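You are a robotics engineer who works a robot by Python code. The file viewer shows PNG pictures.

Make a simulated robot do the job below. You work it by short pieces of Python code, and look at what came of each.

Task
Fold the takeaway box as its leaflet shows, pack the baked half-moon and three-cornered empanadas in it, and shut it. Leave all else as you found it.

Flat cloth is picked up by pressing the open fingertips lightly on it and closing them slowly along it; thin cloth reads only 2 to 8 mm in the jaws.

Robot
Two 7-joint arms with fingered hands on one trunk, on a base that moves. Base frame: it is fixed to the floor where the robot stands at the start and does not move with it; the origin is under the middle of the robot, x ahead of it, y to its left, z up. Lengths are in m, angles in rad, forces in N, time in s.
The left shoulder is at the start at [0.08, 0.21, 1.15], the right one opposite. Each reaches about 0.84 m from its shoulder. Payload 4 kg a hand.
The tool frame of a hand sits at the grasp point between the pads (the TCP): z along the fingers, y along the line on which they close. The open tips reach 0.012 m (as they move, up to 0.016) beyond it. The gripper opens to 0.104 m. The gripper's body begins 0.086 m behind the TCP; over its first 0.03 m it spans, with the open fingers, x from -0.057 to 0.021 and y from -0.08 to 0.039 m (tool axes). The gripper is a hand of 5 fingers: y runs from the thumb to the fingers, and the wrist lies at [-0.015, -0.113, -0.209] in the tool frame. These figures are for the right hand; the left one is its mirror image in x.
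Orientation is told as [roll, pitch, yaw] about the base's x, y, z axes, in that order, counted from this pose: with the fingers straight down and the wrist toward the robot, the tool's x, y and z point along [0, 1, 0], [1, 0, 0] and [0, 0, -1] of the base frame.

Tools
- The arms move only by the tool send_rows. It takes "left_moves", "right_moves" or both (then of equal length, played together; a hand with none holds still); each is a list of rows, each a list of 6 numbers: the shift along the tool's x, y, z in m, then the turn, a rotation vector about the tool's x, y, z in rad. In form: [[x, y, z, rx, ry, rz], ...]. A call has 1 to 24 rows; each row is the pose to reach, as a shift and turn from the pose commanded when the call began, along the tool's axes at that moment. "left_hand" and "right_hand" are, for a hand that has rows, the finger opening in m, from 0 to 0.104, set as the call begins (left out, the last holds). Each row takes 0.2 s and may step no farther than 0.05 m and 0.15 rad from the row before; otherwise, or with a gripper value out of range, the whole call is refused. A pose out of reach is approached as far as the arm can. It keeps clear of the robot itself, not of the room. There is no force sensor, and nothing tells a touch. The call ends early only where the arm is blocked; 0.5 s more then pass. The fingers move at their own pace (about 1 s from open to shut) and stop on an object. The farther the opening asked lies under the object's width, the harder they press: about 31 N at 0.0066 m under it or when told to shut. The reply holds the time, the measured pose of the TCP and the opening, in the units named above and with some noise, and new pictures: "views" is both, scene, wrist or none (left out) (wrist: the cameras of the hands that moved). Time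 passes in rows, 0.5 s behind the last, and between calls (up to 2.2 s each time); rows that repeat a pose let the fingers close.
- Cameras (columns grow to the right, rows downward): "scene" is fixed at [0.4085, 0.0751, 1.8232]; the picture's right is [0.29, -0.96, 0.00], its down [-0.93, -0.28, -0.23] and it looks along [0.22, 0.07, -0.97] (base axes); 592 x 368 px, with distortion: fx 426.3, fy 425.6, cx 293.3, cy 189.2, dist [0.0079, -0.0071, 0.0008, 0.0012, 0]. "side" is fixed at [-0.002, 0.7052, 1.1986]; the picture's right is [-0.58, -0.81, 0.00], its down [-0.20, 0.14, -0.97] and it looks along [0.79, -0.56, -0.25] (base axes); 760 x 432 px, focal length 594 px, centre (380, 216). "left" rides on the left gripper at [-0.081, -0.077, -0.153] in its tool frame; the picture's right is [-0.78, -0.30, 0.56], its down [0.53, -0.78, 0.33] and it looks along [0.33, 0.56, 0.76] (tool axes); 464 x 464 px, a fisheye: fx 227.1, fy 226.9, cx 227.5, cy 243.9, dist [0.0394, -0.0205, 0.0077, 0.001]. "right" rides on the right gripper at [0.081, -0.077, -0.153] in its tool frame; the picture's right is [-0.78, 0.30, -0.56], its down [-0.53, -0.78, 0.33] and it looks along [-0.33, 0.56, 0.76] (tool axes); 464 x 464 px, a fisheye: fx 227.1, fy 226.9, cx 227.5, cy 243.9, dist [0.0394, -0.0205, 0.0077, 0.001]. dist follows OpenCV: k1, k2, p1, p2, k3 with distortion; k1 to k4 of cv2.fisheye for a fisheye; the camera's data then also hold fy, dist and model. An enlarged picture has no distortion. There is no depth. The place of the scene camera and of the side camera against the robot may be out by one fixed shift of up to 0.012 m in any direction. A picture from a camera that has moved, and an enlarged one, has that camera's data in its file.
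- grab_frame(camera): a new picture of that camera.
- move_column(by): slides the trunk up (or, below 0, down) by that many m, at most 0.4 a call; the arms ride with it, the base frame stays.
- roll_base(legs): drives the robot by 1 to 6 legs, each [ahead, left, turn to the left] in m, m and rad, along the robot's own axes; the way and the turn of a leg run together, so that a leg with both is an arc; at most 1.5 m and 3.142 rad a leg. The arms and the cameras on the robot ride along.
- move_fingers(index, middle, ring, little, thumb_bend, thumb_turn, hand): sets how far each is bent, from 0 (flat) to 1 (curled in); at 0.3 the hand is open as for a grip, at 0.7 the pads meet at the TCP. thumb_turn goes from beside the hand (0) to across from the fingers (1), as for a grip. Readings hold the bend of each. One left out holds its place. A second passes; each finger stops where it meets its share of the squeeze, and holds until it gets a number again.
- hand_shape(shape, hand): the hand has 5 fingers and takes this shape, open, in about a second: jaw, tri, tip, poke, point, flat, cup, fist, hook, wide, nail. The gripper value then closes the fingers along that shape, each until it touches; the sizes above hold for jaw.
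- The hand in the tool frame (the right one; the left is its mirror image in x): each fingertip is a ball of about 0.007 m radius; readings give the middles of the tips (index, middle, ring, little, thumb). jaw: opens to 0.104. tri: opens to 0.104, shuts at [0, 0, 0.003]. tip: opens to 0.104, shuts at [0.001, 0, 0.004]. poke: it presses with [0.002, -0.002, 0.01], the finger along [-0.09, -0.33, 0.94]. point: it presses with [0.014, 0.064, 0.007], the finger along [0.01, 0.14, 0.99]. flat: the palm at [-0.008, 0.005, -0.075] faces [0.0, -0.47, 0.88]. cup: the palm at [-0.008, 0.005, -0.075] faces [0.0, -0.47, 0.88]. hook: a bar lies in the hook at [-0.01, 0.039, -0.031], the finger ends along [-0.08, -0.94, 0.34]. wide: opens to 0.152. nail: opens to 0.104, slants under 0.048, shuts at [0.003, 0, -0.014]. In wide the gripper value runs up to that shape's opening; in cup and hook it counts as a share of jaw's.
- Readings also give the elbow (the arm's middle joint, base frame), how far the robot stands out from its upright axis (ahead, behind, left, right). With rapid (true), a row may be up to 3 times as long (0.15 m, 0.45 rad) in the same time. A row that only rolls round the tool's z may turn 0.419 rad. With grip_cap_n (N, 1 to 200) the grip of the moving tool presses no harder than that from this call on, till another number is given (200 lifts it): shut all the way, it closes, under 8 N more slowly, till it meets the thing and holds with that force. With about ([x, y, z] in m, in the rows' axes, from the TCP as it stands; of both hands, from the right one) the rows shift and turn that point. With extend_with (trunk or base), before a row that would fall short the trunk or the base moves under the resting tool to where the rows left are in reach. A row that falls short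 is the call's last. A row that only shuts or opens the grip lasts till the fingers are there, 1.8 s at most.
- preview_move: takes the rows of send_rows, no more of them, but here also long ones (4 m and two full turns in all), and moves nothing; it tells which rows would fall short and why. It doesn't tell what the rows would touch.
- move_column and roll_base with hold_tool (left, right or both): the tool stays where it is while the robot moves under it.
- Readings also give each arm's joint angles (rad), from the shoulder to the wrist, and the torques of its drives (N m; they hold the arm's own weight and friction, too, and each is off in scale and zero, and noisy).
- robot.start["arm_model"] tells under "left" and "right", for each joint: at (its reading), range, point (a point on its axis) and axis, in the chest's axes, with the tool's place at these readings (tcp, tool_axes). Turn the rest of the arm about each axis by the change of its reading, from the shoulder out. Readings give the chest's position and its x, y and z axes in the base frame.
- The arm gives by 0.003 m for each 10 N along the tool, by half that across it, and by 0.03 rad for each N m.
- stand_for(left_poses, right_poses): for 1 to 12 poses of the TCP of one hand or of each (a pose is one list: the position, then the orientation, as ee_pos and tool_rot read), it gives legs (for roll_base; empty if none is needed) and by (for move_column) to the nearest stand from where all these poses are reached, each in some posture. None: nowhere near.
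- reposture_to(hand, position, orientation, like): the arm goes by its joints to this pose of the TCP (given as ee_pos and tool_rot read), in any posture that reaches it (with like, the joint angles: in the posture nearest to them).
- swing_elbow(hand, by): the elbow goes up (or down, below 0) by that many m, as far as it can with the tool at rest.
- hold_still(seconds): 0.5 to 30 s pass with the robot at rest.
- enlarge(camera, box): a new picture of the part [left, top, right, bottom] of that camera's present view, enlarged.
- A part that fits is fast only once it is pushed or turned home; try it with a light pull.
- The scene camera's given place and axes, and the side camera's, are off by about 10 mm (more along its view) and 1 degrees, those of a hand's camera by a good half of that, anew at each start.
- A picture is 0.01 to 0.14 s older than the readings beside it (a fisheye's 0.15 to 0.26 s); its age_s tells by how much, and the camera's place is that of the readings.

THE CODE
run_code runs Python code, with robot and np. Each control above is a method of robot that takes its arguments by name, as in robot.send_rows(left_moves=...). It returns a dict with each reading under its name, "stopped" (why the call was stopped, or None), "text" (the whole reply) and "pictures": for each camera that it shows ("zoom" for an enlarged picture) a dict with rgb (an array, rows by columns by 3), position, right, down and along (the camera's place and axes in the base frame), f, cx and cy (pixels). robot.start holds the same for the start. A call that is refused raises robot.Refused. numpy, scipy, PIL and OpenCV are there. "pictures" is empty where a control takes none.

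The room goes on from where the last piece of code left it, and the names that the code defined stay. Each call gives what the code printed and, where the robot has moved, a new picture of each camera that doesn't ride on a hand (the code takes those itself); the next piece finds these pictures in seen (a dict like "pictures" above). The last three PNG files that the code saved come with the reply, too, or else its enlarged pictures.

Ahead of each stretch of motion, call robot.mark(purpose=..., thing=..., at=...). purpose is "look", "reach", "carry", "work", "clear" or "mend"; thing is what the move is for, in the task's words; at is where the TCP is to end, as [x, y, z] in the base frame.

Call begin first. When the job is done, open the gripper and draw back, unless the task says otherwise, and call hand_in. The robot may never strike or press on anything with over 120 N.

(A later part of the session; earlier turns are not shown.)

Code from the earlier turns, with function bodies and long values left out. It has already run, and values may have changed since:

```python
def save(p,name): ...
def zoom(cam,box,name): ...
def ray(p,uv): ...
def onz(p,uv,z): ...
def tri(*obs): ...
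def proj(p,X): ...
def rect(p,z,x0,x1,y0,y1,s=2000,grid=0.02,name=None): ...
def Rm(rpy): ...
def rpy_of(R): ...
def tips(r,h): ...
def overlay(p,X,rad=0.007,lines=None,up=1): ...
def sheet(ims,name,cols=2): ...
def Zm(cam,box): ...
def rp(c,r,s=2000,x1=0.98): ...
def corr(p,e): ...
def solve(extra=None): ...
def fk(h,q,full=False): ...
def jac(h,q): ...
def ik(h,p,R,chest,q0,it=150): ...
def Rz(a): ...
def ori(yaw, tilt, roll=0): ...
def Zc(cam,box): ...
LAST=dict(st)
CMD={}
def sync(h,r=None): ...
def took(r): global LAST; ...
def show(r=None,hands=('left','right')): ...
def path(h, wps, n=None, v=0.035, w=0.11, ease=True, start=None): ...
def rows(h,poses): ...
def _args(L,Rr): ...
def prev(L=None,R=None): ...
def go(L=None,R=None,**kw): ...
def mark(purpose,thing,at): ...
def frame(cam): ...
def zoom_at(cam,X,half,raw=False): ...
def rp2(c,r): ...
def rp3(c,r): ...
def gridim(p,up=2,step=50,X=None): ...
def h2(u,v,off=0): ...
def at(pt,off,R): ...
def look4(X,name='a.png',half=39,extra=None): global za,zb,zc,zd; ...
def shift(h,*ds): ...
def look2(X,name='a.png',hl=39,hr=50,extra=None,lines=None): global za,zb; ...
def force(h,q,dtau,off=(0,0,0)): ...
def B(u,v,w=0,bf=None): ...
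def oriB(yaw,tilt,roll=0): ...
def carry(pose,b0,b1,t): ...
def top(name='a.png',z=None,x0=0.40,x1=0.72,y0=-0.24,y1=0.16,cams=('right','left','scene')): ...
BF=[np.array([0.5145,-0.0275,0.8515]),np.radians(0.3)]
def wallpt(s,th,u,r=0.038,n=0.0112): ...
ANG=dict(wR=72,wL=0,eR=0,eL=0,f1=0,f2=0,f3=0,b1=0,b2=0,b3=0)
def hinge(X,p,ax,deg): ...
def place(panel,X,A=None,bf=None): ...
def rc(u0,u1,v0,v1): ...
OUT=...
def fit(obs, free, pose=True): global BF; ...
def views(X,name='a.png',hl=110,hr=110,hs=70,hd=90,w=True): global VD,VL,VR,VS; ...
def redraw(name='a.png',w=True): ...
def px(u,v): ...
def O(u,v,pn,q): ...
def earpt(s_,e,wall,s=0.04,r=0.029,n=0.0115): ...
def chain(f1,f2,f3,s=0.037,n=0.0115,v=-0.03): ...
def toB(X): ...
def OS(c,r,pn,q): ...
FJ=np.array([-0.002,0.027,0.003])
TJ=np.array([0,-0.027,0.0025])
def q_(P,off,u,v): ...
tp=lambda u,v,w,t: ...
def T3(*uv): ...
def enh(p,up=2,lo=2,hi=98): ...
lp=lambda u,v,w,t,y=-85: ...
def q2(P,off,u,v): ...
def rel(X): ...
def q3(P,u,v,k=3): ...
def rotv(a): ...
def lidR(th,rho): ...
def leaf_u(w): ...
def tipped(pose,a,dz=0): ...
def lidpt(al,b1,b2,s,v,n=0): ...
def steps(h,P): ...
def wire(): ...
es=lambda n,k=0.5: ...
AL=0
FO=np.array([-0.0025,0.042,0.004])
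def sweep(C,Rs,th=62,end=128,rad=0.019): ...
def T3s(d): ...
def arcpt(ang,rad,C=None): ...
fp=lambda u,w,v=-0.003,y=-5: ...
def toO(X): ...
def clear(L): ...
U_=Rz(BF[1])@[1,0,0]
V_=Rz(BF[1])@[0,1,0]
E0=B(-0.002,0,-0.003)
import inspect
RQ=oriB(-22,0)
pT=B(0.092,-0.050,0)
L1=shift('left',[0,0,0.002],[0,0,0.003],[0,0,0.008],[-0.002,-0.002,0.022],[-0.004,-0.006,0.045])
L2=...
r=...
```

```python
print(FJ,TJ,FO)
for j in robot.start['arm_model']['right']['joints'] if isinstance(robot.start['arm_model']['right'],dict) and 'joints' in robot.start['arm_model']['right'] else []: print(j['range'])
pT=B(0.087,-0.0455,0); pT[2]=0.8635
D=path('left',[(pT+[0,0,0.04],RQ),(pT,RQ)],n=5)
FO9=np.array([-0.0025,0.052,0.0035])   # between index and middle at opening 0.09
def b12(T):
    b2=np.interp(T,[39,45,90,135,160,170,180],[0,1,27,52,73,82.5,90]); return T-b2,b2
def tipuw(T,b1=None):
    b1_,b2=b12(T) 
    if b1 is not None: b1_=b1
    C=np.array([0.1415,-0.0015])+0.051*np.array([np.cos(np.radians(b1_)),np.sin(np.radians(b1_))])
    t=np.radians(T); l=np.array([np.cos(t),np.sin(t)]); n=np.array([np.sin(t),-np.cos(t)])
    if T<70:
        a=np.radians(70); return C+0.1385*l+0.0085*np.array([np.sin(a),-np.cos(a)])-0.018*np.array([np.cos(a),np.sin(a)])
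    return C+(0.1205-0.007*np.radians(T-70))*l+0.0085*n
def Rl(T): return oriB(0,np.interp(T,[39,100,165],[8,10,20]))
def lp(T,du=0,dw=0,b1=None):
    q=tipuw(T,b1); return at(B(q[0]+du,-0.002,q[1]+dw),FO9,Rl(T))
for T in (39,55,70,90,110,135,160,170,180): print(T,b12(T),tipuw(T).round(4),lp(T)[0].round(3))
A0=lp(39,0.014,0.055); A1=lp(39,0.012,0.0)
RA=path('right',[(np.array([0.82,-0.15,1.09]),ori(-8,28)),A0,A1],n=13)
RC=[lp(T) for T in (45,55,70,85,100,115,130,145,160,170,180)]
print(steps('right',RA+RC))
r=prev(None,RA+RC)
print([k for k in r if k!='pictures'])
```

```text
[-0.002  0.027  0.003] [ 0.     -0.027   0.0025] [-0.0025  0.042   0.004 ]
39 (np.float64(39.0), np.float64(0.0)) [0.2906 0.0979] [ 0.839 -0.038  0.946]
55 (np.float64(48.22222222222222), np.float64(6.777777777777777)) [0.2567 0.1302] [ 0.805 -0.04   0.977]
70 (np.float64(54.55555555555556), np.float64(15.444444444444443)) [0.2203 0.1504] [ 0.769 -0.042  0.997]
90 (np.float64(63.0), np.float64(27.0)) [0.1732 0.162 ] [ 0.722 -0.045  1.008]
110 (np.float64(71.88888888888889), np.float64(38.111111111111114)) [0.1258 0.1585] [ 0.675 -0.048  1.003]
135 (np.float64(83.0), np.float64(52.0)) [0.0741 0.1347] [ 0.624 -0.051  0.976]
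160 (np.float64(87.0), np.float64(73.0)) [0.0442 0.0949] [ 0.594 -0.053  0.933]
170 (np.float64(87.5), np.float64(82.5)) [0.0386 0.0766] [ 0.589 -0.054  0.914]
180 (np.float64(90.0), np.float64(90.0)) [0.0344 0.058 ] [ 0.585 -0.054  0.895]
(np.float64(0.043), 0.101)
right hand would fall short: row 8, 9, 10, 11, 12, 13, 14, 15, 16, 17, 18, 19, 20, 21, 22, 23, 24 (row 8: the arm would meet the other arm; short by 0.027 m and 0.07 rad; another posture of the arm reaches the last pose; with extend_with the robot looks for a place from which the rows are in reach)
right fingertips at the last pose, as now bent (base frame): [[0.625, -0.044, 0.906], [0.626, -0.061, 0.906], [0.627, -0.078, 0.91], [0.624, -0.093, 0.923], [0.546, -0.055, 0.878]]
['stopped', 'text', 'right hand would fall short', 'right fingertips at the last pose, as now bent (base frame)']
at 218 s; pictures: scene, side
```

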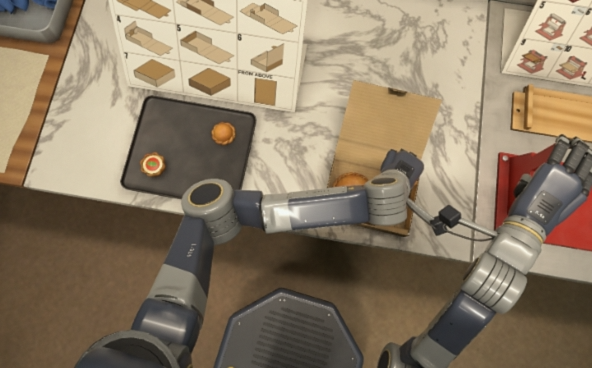

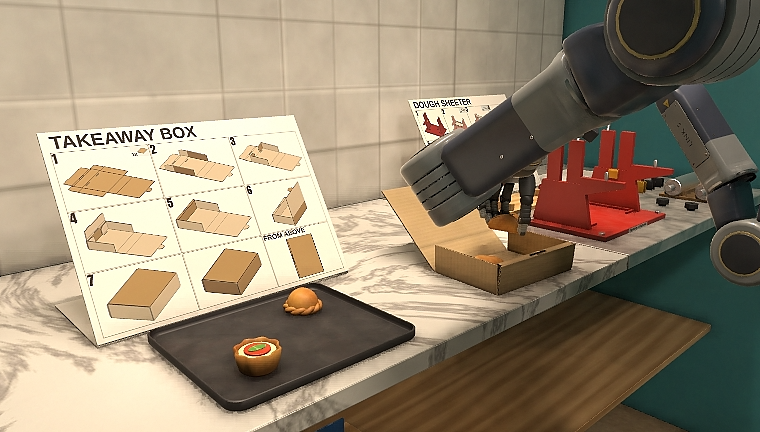

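```python
pS=np.array([0.675,0.215,0.955]); RS=ori(-72,0)
U=[(pT,RQ)]*2+path('left',[(pT+[0,0,0.035],RQ),(pT+[0,0.012,0.072],RQ)],n=3,start=(pT,RQ),ease=False)
G=path('left',[(np.array([0.688,0.04,0.955]),ori(-36,0)),(pS,RS)],n=11,start=U[-1])
print(steps('left',D+U+G)); clear(G); r=prev(D+U+G)
if 'every row is in reach' in r['text']:
    mark('carry','three-cornered empanada',pT)
    r=go(D); show(hands=('left',))
    if not r.get('stopped') and abs(r['left_ee_pos'][2]-pT[2])<0.006:
        mark('clear','three-cornered empanada',pS)
        r=go(U+G,left_hand=0.068); show(hands=('left',))
    views(B(0.07,0,0.04),hl=110,hr=200,hs=80)
```

```text
(np.float64(0.035), 0.12)
min height 0.079 leaflet gap 0.132
every row is in reach
left fingertips at the last pose, as now bent (base frame): [[0.68, 0.18, 0.951], [0.695, 0.187, 0.951], [0.712, 0.192, 0.955], [0.724, 0.199, 0.967], [0.664, 0.249, 0.952]]
left pos [ 0.6893 -0.0921  0.8656] dev mm [-0.9  1.3  2.1] drot [0.001 0.003 0.002] w 0.0539 jaw
   q [0.037, 0.916, -1.312, 1.314, 0.368, -1.201, 0.941] tau [-1.11, 9.83, 2.68, 4.16, -0.42, 0.51, -0.01] elbow [0.4826, 0.239, 1.0526]
   tips [[-0.0057, 0.0355, 0.0043], [0.0102, 0.0349, 0.0039], [0.0277, 0.0337, -0.0003], [0.0419, 0.0306, -0.0118], [0.0006, -0.0355, 0.0028]] bend [0.48, 0.49, 0.5, 0.53, 0.5, 1.0]
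chest [0.1727, 0.0001, 1.2369] t 219.1
left pos [0.6743 0.2159 0.955 ] dev mm [-0.7  0.9  0. ] drot [-0.002  0.005 -0.   ] w 0.0697 jaw
   q [0.955, 1.047, -1.203, 1.436, 1.503, -1.424, -0.925] tau [-0.12, 10.27, 3.57, 3.67, 0.66, 0.65, -0.03] elbow [0.381, 0.431, 1.0848]
   tips [[-0.006, 0.0412, 0.0042], [0.0107, 0.0426, 0.0037], [0.0275, 0.0415, -0.0004], [0.0415, 0.041, -0.0116], [-0.0004, -0.0419, 0.0024]] bend [0.44, 0.43, 0.44, 0.46, 0.43, 0.99]
chest [0.1725, 0.0007, 1.238] t 223.9
at 224 s; pictures: scene, side, a.png
```

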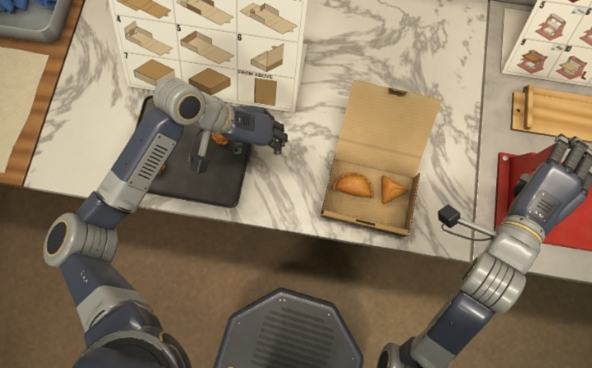

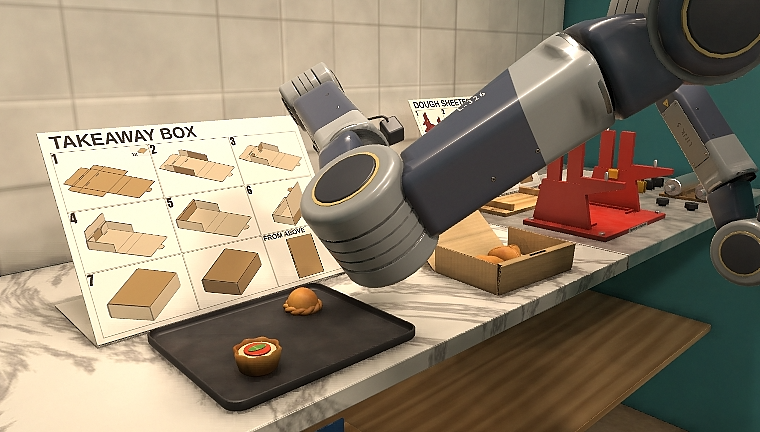

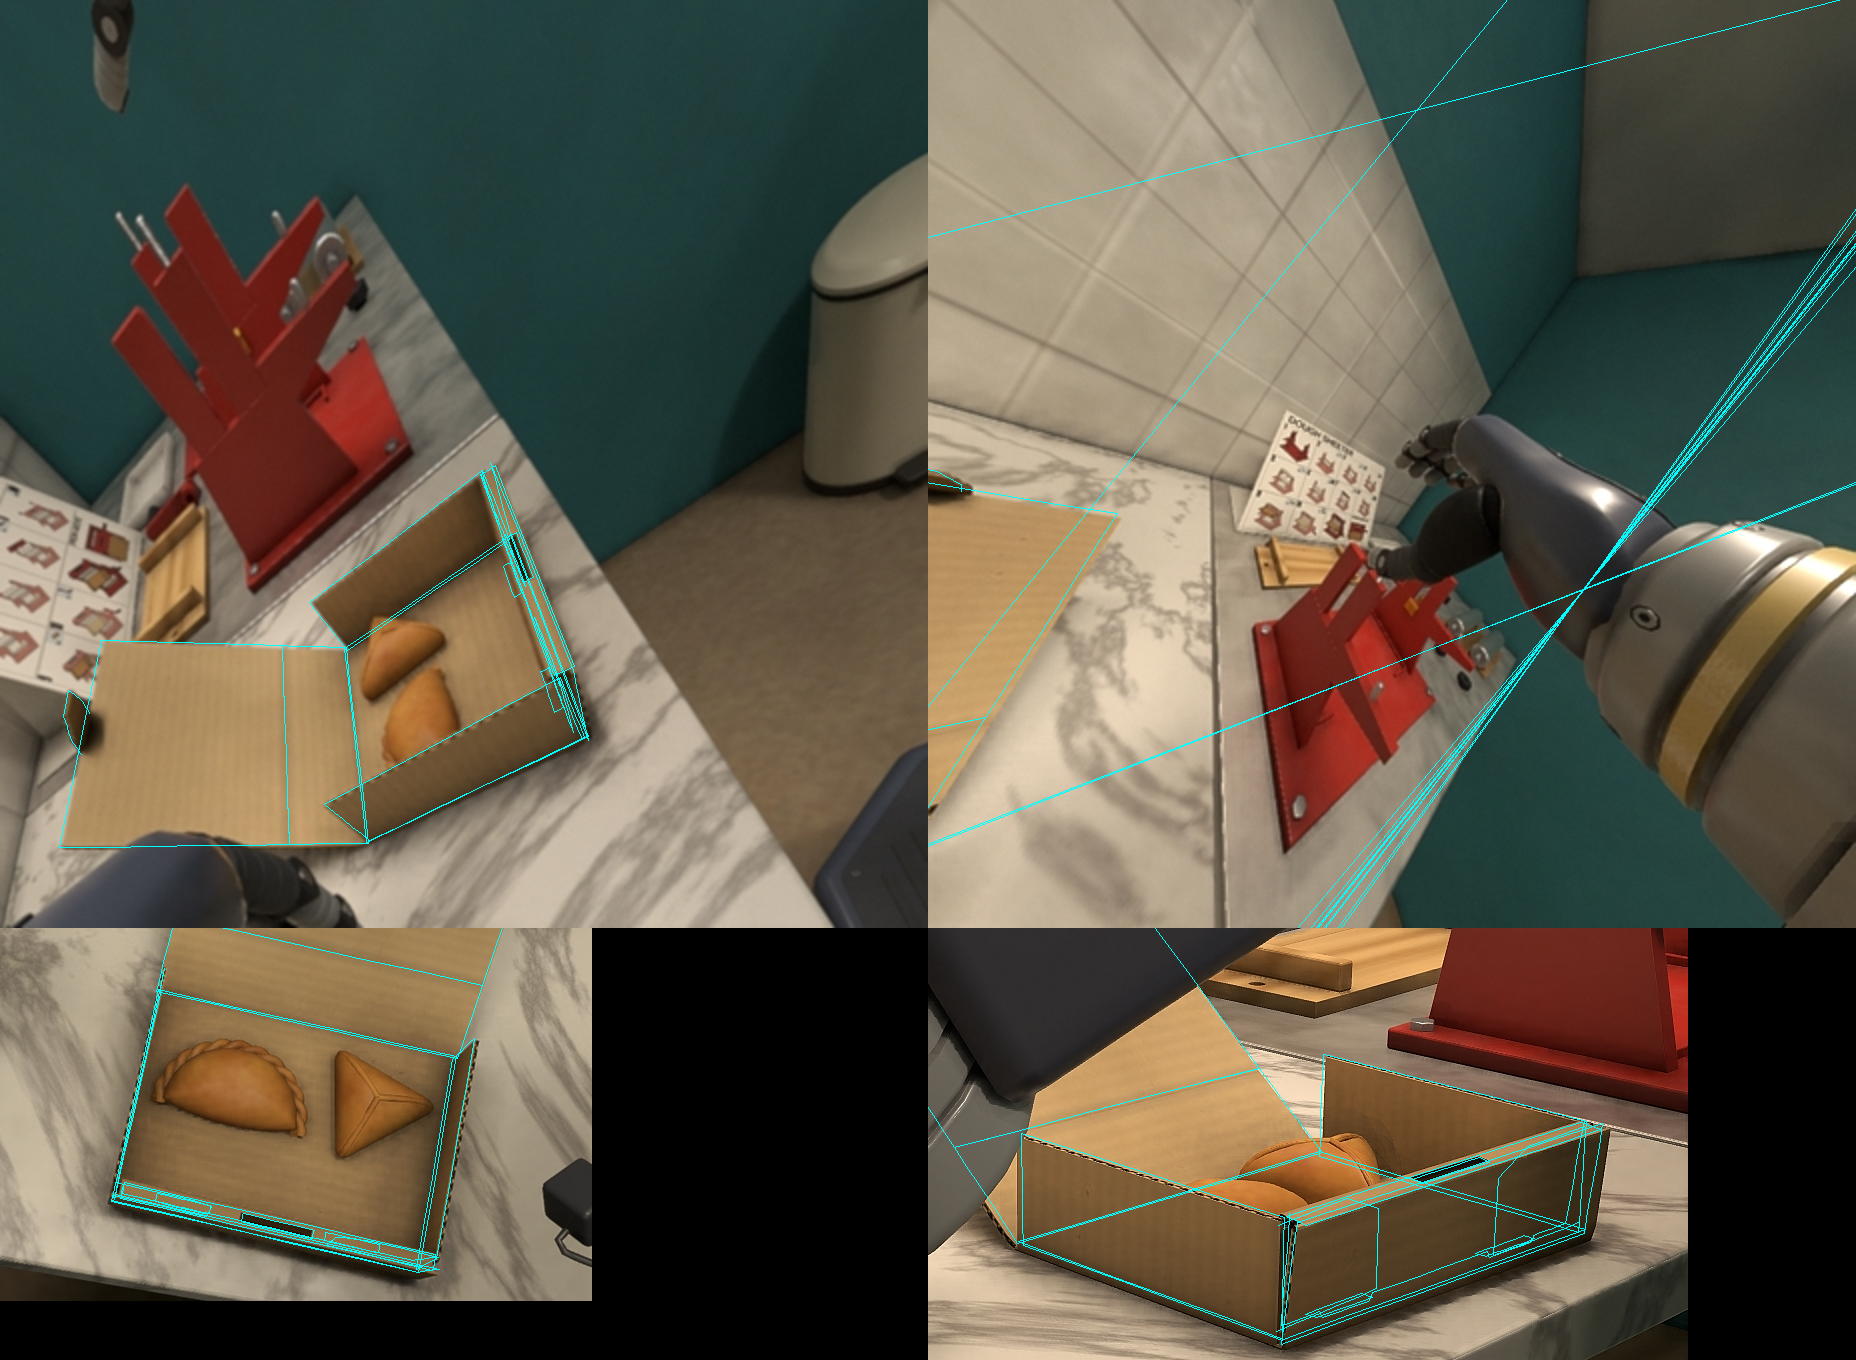

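```python
r=prev(None,RA+RC)
am=robot.start['arm_model']['right']; print(am if len(str(am))<2500 else list(am))
```

```text
every row is in reach
right fingertips at the last pose, as now bent (base frame): [[0.625, -0.044, 0.906], [0.626, -0.061, 0.906], [0.627, -0.078, 0.91], [0.624, -0.093, 0.923], [0.546, -0.055, 0.878]]
{'at': [0.94352, 0.85451, -0.79779, 2.25357, 0.73374, -2.01324, 0.4873], 'range': [[-1.8675, 1.8675], [-1.15192, 2.16421], [-2.56563, 2.56563], [0.03491, 2.56563], [-2.86234, 2.86234], [-2.00713, 2.00713], [-3.00197, 3.00197]], 'point': [[0.077, -0.2089, 0.0705], [0.0771, -0.2089, 0.0005], [0.1171, -0.264, -0.0585], [0.1935, -0.3933, -0.2066], [0.2121, -0.3437, -0.124], [0.289, -0.2572, 0.044], [0.3314, -0.2573, -0.0118]], 'axis': [[0.0025, -0.0009, -1.0], [-0.8096, -0.587, -0.0015], [0.4444, -0.6113, -0.6549], [-0.2908, -0.7899, 0.5399], [0.377, 0.4241, 0.8234], [0.3728, -0.8833, 0.2842], [0.6048, -0.0009, -0.7964]], 'slides': [False, False, False, False, False, False, False], 'tcp': [0.4033, -0.2425, -0.1649], 'tool_axes': [[0.0001, 1.0, -0.0011], [1.0, -0.0001, 0.0038], [0.0038, -0.0011, -1.0]]}
at 224 s; pictures: scene, side
```

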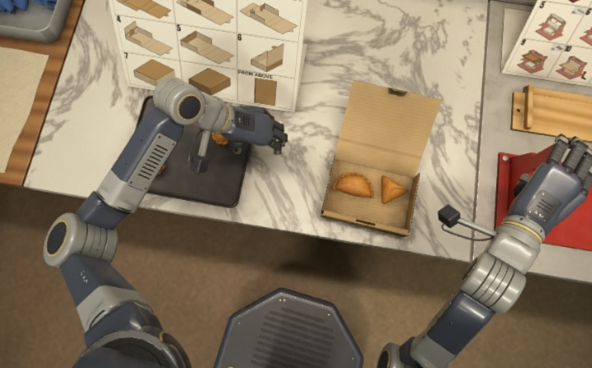

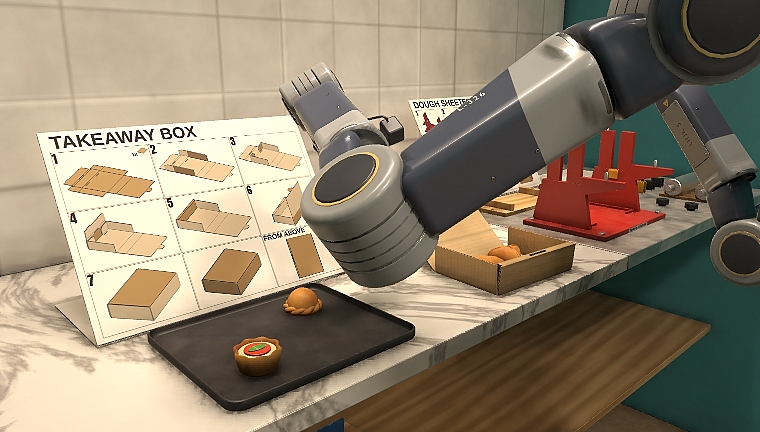

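```python
DEP=0.024
def tipuw(T,b1=None):
    b1_,b2=b12(T) 
    if b1 is not None: b1_=b1
    C=np.array([0.1415,-0.0015])+0.051*np.array([np.cos(np.radians(b1_)),np.sin(np.radians(b1_))])
    t=np.radians(T); l=np.array([np.cos(t),np.sin(t)]); n=np.array([np.sin(t),-np.cos(t)])
    if T<70:
        a=np.radians(70); return C+0.1385*l+0.0085*np.array([np.sin(a),-np.cos(a)])-DEP*np.array([np.cos(a),np.sin(a)])
    return C+(0.1385-DEP-0.007*np.radians(T-70))*l+0.0085*n
A0=lp(39,0.018,0.06); A1=lp(39,0.014,0.0)
RA=path('right',[(np.array([0.82,-0.15,1.09]),ori(-8,28)),A0,A1],n=13)
TO=np.array([[0.006,0.052,0.003],[-0.028,0.053,0],[-0.043,0.051,-0.016],[0,-0.053,0.002]])
for p,R in RA[5:]: print(toB(p+TO@R.T).round(3).tolist())
print(steps('right',RA)); r=prev(None,RA)
if 'every row is in reach' in r['text']:
    mark('reach','takeaway box lid',A1[0])
    r=go(None,RA,right_hand=0.09); show(hands=('right',)); print(toB(tips(LAST,'right')).round(4))
    views(B(0.24,0,0.10),hl=110,hr=130,hs=80,hd=110)
```

```text
[[0.261, -0.113, 0.26], [0.254, -0.146, 0.263], [0.242, -0.159, 0.276], [0.168, -0.1, 0.212]]
[[0.277, -0.077, 0.237], [0.272, -0.111, 0.24], [0.262, -0.124, 0.255], [0.18, -0.069, 0.197]]
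[[0.292, -0.039, 0.212], [0.288, -0.073, 0.216], [0.28, -0.087, 0.23], [0.191, -0.035, 0.181]]
[[0.302, -0.01, 0.186], [0.3, -0.044, 0.19], [0.294, -0.058, 0.205], [0.199, -0.01, 0.163]]
[[0.306, 0.005, 0.161], [0.306, -0.029, 0.164], [0.302, -0.044, 0.18], [0.202, 0.0, 0.145]]
[[0.306, 0.007, 0.138], [0.307, -0.027, 0.141], [0.303, -0.042, 0.157], [0.202, 0.001, 0.125]]
[[0.305, 0.007, 0.115], [0.306, -0.027, 0.119], [0.301, -0.042, 0.134], [0.201, 0.001, 0.102]]
[[0.302, 0.006, 0.093], [0.303, -0.028, 0.096], [0.299, -0.042, 0.111], [0.198, 0.001, 0.079]]
(np.float64(0.043), 0.102)
every row is in reach
right fingertips at the last pose, as now bent (base frame): [[0.892, -0.027, 0.943], [0.893, -0.044, 0.943], [0.895, -0.061, 0.947], [0.895, -0.076, 0.96], [0.808, -0.038, 0.932]]
right pos [ 0.8502 -0.0347  0.9401] dev mm [-0.4  2.6  0.1] drot [-0.004 -0.004  0.001] w 0.0898 jaw
   q [-0.415, 0.813, 0.187, 1.096, 2.855, 1.119, -2.953] tau [0.02, 12.95, -0.46, 5.83, -0.22, -0.7, -0.12] elbow [0.4369, -0.1237, 1.0178]
   tips [[0.0061, 0.053, 0.004], [-0.0111, 0.0521, 0.0042], [-0.0278, 0.0521, 0.0001], [-0.0432, 0.0517, -0.0167], [-0.0011, -0.0533, 0.0035]] bend [0.35, 0.36, 0.35, 0.36, 0.36, 0.98]
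chest [0.1734, 0.0011, 1.2375] t 227.6
[[ 0.3033  0.0092  0.0922]
 [ 0.3025 -0.008   0.0919]
 [ 0.3019 -0.0246  0.096 ]
 [ 0.2992 -0.04    0.1127]
 [ 0.1981  0.0019  0.0775]]
at 228 s; pictures: scene, side, a.png
```

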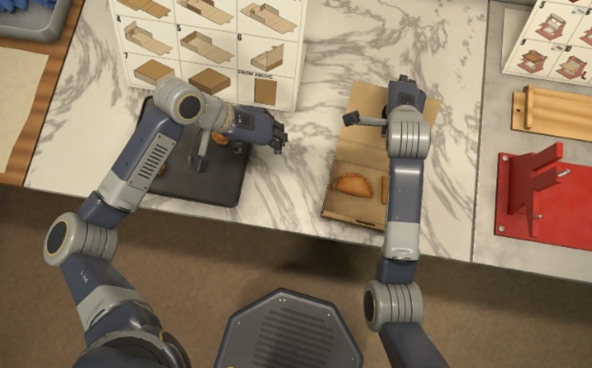

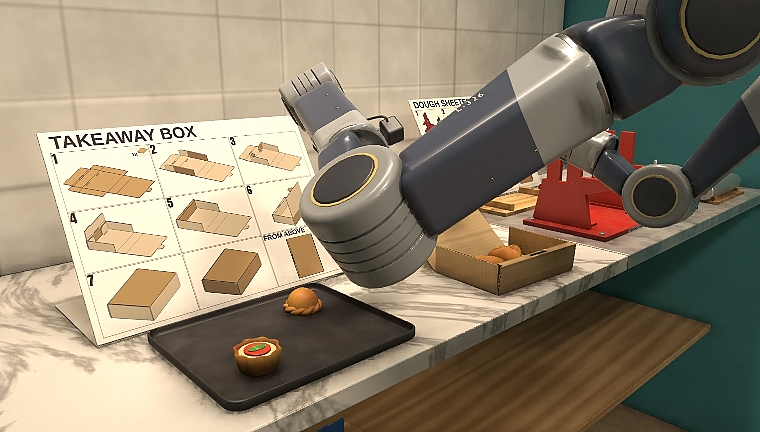

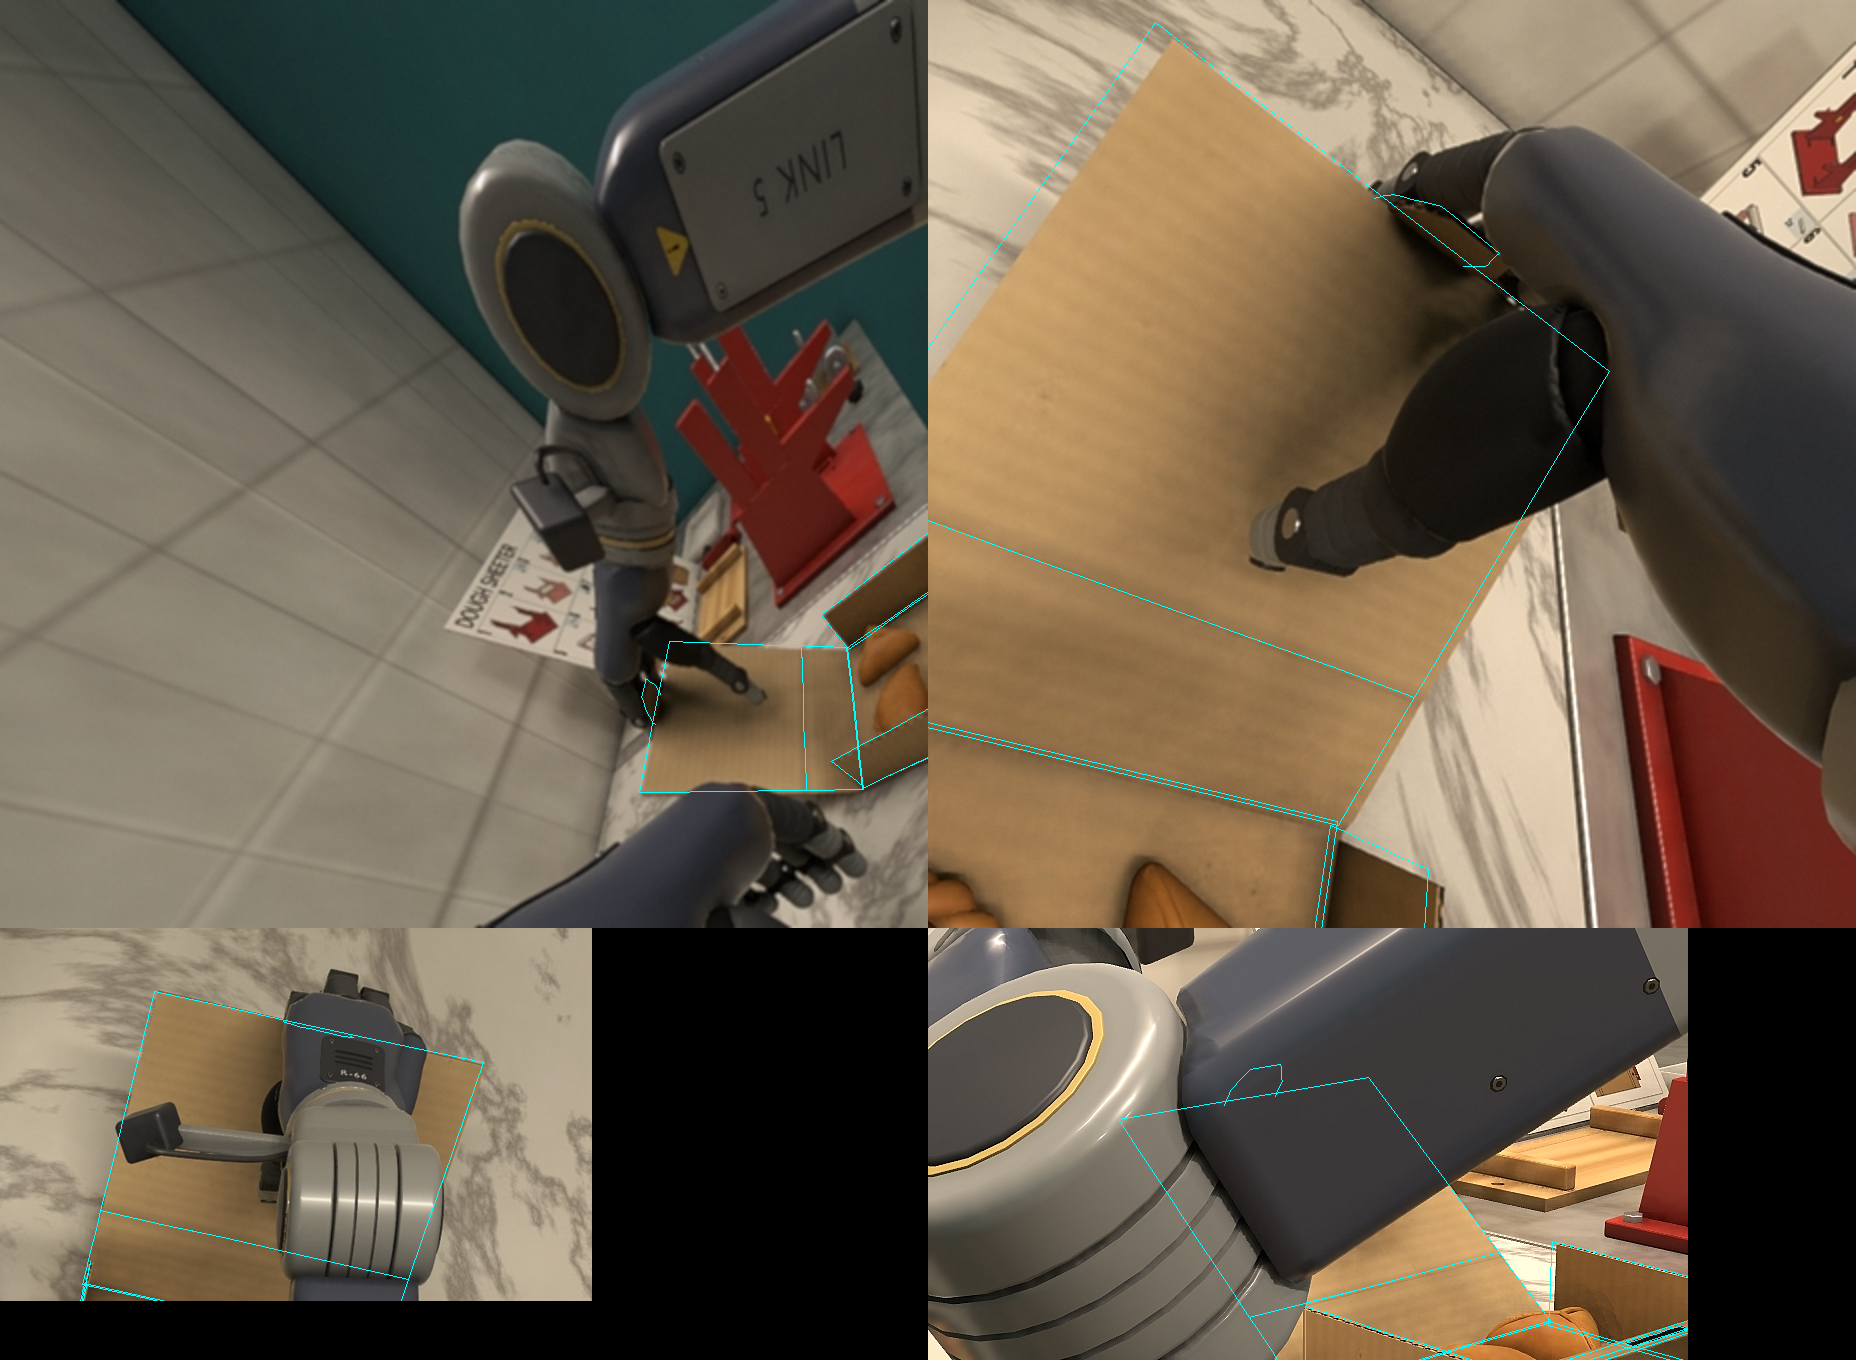

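```python
RC=[lp(39,0.004)]+[lp(T) for T in (42,48,56,65,75,85,95,105,114,121,125)]
print(steps('right',RC)); r=prev(None,RC)
if 'every row is in reach' in r['text']:
    mark('work','takeaway box lid',RC[-1][0])
    r=go(None,RC); show(hands=('right',)); print(toB(tips(LAST,'right')).round(4))
    ANG['b1'],ANG['b2']=b12(125)
    views(B(0.07,0,0.08),hl=90,hr=150,hs=80,hd=110)
```

```text
(np.float64(0.026), 0.024)
every row is in reach
right fingertips at the last pose, as now bent (base frame): [[0.698, -0.039, 0.993], [0.698, -0.056, 0.993], [0.698, -0.073, 0.997], [0.695, -0.089, 1.013], [0.595, -0.053, 0.969]]
right pos [ 0.6455 -0.0486  0.985 ] dev mm [-0.4  1.5  0.9] drot [-0.002 -0.001 -0.002] w 0.089 jaw
   q [-0.616, 0.279, 0.105, 2.042, 2.772, 1.48, -2.831] tau [-0.38, 6.36, -0.26, 4.03, -0.18, -0.38, -0.03] elbow [0.2988, -0.1712, 0.9425]
   tips [[0.0054, 0.0521, 0.004], [-0.0111, 0.0521, 0.0042], [-0.0278, 0.0521, 0.0001], [-0.043, 0.0523, -0.0159], [-0.0011, -0.0533, 0.0035]] bend [0.36, 0.36, 0.35, 0.36, 0.36, 0.98]
chest [0.1726, 0.0014, 1.2374] t 230.5
[[ 0.0967  0.0073  0.1421]
 [ 0.0967 -0.0092  0.142 ]
 [ 0.0957 -0.0259  0.146 ]
 [ 0.092  -0.041   0.1616]
 [-0.0057  0.001   0.1173]]
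at 230 s; pictures: scene, side, a.png
```

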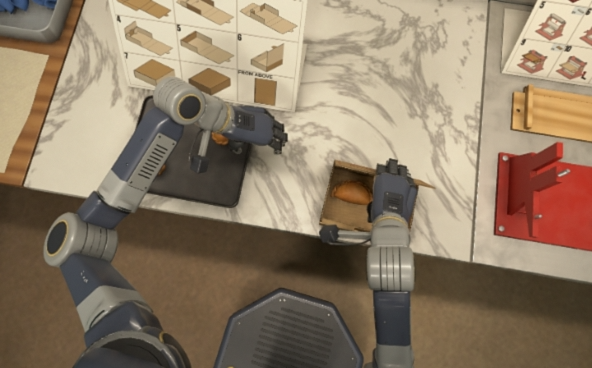

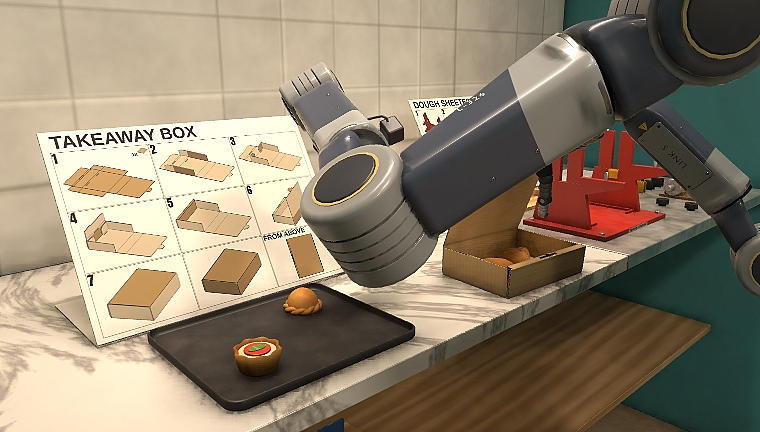

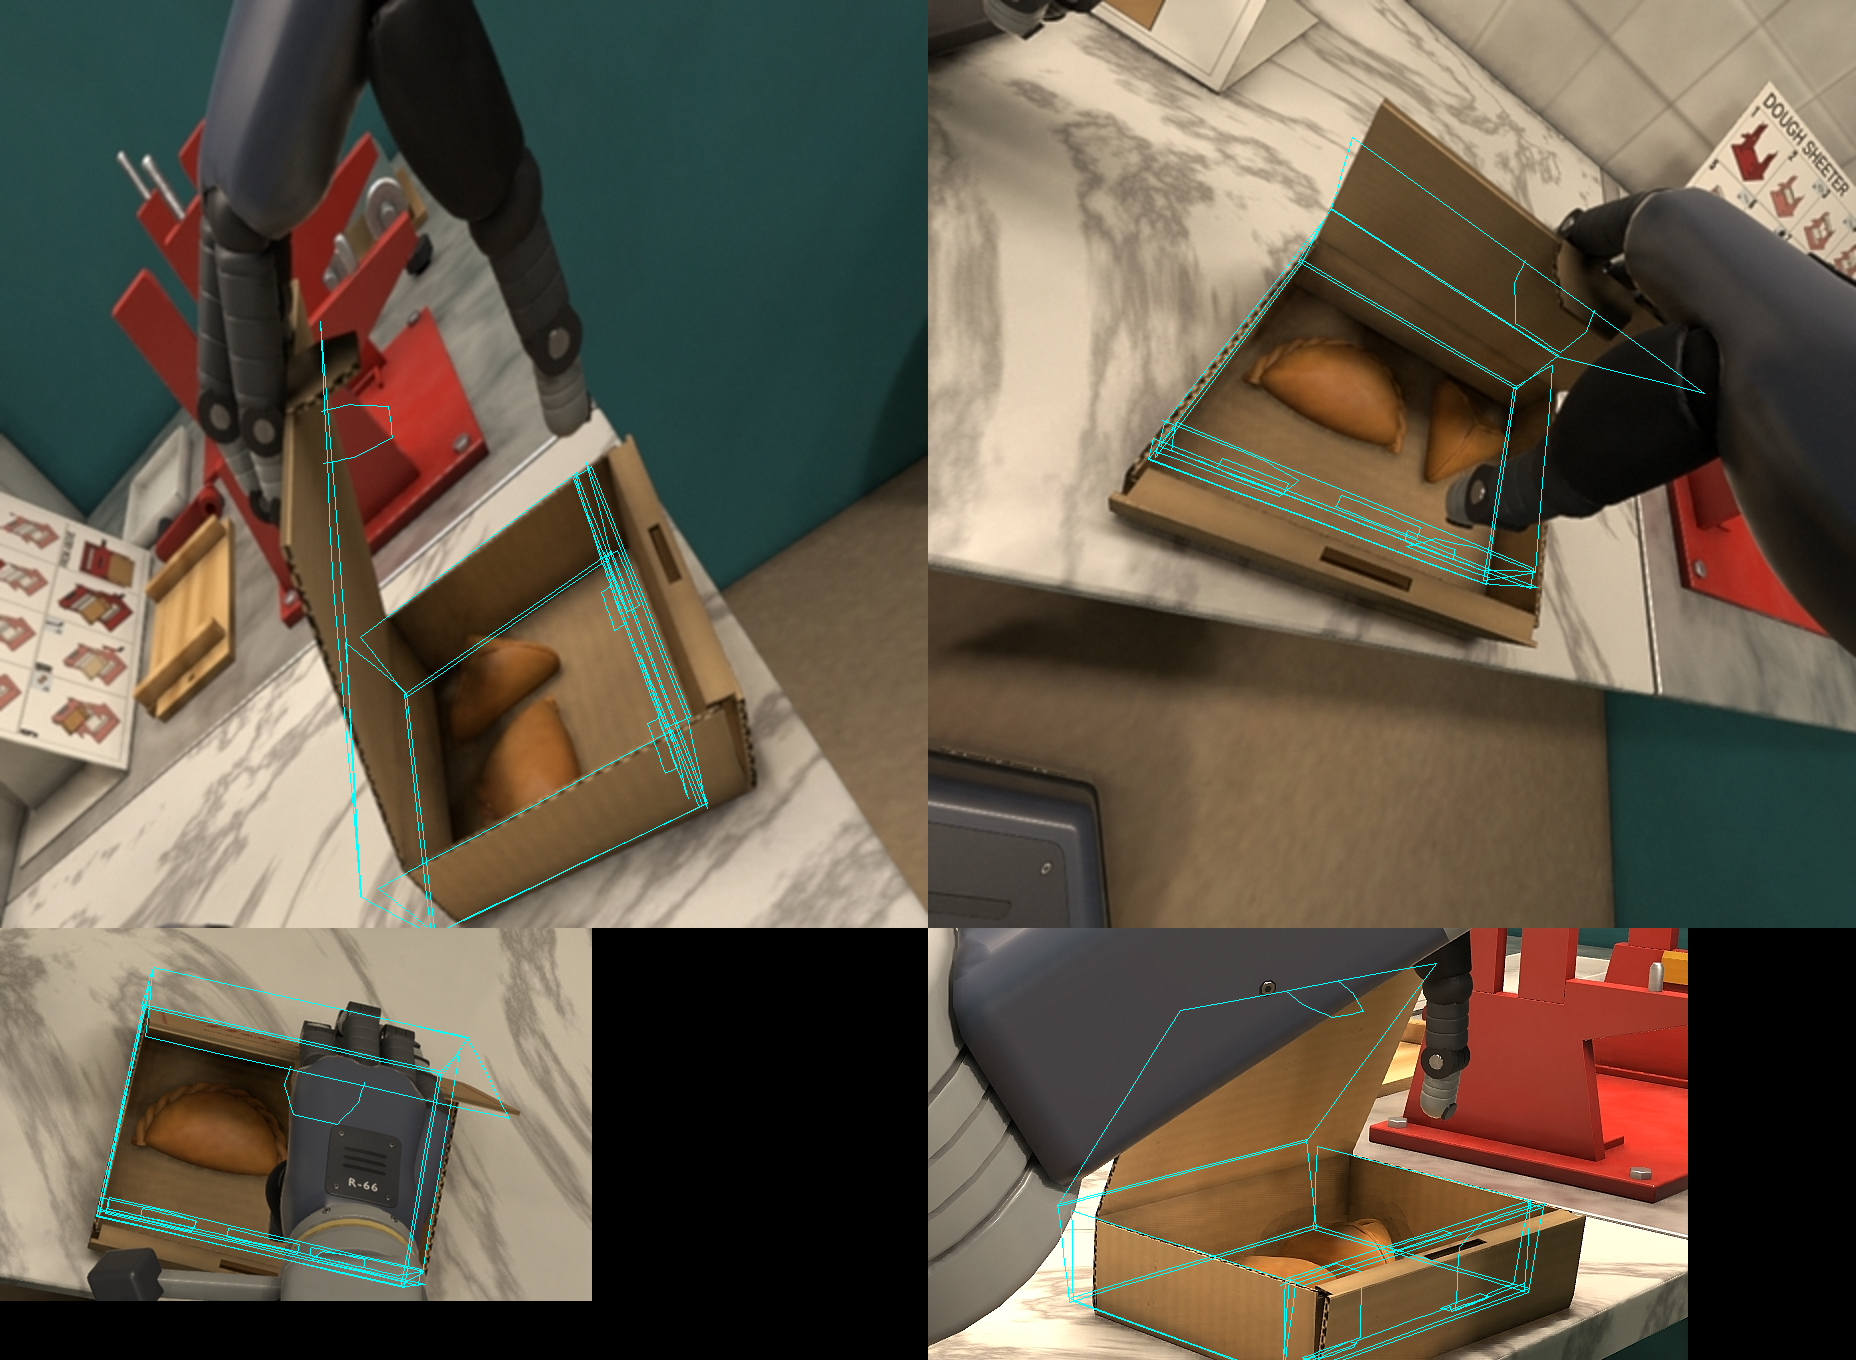

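```python
print(OUT)
T3s({'lidTL':[(287,548),(1385,100)],'FLbot':[(754,787),(1322,1352)],'slotL':[(672,582),(1322,556),(1428,1256)],'slotR':[(655,527),(1411,583),(1482,1242)],
 'rimFR':[(630,438),(1537,643),(1585,1214)],'rimFL':[(741,697),(1112,503),(1328,1294)],'wRrear':[(388,616),(1351,1157)],'lidTR':[(296,281),(519,1112)],'hingeL':[(408,872),(1098,1215)]})
```

```text
[('base', [(0, -0.097), (0.1415, -0.097), (0.1415, 0.097), (0, 0.097), (0, -0.097)]), ('base', [(0.0065, 0.0365), (0.0115, 0.0365), (0.0115, 0.0705), (0.0065, 0.0705), (0.0065, 0.0365)]), ('base', [(0.0065, -0.0365), (0.0115, -0.0365), (0.0115, -0.0705), (0.0065, -0.0705), (0.0065, -0.0365)]), ('f1', [(0, -0.0975), (-0.0495, -0.0975), (-0.0495, 0.0975), (0, 0.0975), (0, -0.0975)]), ('f2', [(-0.0495, -0.094), (-0.059, -0.094), (-0.059, 0.094), (-0.0495, 0.094), (-0.0495, -0.094)]), ('f2', [(-0.052, -0.0213), (-0.057, -0.0213), (-0.057, 0.0213), (-0.052, 0.0213), (-0.052, -0.0213)]), ('f3', [(-0.059, 0.094), (-0.105, 0.0915), (-0.105, 0.069), (-0.108, 0.067), (-0.108, 0.039), (-0.105, 0.037), (-0.105, -0.037), (-0.108, -0.039), (-0.108, -0.067), (-0.105, -0.069), (-0.105, -0.0915), (-0.059, -0.094)]), ('b1', [(0.1415, -0.098), (0.1925, -0.098), (0.1925, 0.098), (0.1415, 0.098), (0.1415, -0.098)]), ('b2', [(0.1925, -0.098), (0.331, -0.098), (0.331, 0.098), (0.1925, 0.098), (0.1925, -0.098)]), ('b3', [(0.331, 0.02), (0.342, 0.02), (0.356, 0.012), (0.356, -0.012), (0.342, -0.02), (0.331, -0.02)]), ('wL', [(0.002, 0.097), (0.14, 0.097), (0.14, 0.146), (0.002, 0.146), (0.002, 0.097)]), ('eL', [(0.002, 0.1005), (-0.057, 0.1005), (-0.057, 0.1337), (-0.038, 0.143), (0.002, 0.143)]), ('wR', [(0.002, -0.097), (0.14, -0.097), (0.14, -0.146), (0.002, -0.146), (0.002, -0.097)]), ('eR', [(0.002, -0.1005), (-0.057, -0.1005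), (-0.057, -0.1337), (-0.038, -0.143), (0.002, -0.143)])]
lidTL [0.0754 0.0957 0.1768] [0.0008 0.0008]
FLbot [-0.0205  0.106   0.0169] [0.0068 0.0068]
slotL [-0.019   0.0193  0.0463] [0.0019 0.0024 0.001 ]
slotR [-0.0195 -0.0236  0.0447] [0.0011 0.0011 0.001 ]
rimFR [-0.0257 -0.1011  0.0442] [0.0023 0.0013 0.0015]
rimFL [-0.0236  0.0965  0.0457] [0.0013 0.003  0.002 ]
wRrear [ 0.1215 -0.1015  0.0441] [0.0001 0.0001]
lidTR [ 0.0712 -0.0983  0.1758] [0. 0.]
hingeL [0.1219 0.0985 0.0494] [0.0008 0.0008]
at 230 s; pictures: none, as the robot has not moved
```

```python
import copy
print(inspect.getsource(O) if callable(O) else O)
def ob(uv,pn,q): return (*px(*uv),pn,q)
obs=[ob((287,548),'b2',(0.331,0.098,-0.0015)),ob((1385,100),'b2',(0.331,0.098,-0.0015)),ob((296,281),'b2',(0.331,-0.098,-0.0015)),ob((519,1112),'b2',(0.331,-0.098,-0.0015)),
 ob((408,872),'b2',(0.1925,0.098,-0.0015)),ob((1098,1215),'b2',(0.1925,0.098,-0.0015)),ob((1095,1312),'b1',(0.1415,0.098,-0.0015)),
 ob((388,616),'wR',(0.14,-0.146)),ob((1351,1157),'wR',(0.14,-0.146)),
 ob((672,582),'f2',(-0.0545,0.0213,-0.003)),ob((1322,556),'f2',(-0.0545,0.0213,-0.003)),ob((1428,1256),'f2',(-0.0545,0.0213,-0.003)),
 ob((655,527),'f2',(-0.0545,-0.0213,-0.003)),ob((1411,583),'f2',(-0.0545,-0.0213,-0.003)),ob((1482,1242),'f2',(-0.0545,-0.0213,-0.003)),
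 ob((754,787),'base',(-0.001,0.098,-0.003)),ob((1571,1308),'base',(-0.001,-0.098,-0.003))]
fit(obs,['b1','b2','f1'])
def upd():
    global U_,V_,E0
    U_=Rz(BF[1])[:,0];V_=Rz(BF[1])[:,1];E0=B(0,0,-0.003)
upd(); print(AL)
views(B(0.07,0,0.08),hl=90,hr=150,hs=80,hd=130)
print(toB(tips(LAST,'right')).round(4))
for v in(-0.098,0.098):
    p=B(0,v,0); print('edge margin',p[0]-(0.552-0.113*p[1]))
```

```text
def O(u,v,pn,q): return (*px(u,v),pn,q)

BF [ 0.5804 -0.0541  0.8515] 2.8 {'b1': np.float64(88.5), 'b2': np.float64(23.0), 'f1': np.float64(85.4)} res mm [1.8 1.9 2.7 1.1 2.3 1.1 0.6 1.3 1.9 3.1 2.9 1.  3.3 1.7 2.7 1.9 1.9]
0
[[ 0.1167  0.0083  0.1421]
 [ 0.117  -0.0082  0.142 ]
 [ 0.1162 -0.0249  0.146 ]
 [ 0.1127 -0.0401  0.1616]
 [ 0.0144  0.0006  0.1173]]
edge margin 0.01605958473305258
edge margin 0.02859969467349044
at 230 s; pictures: a.png
```

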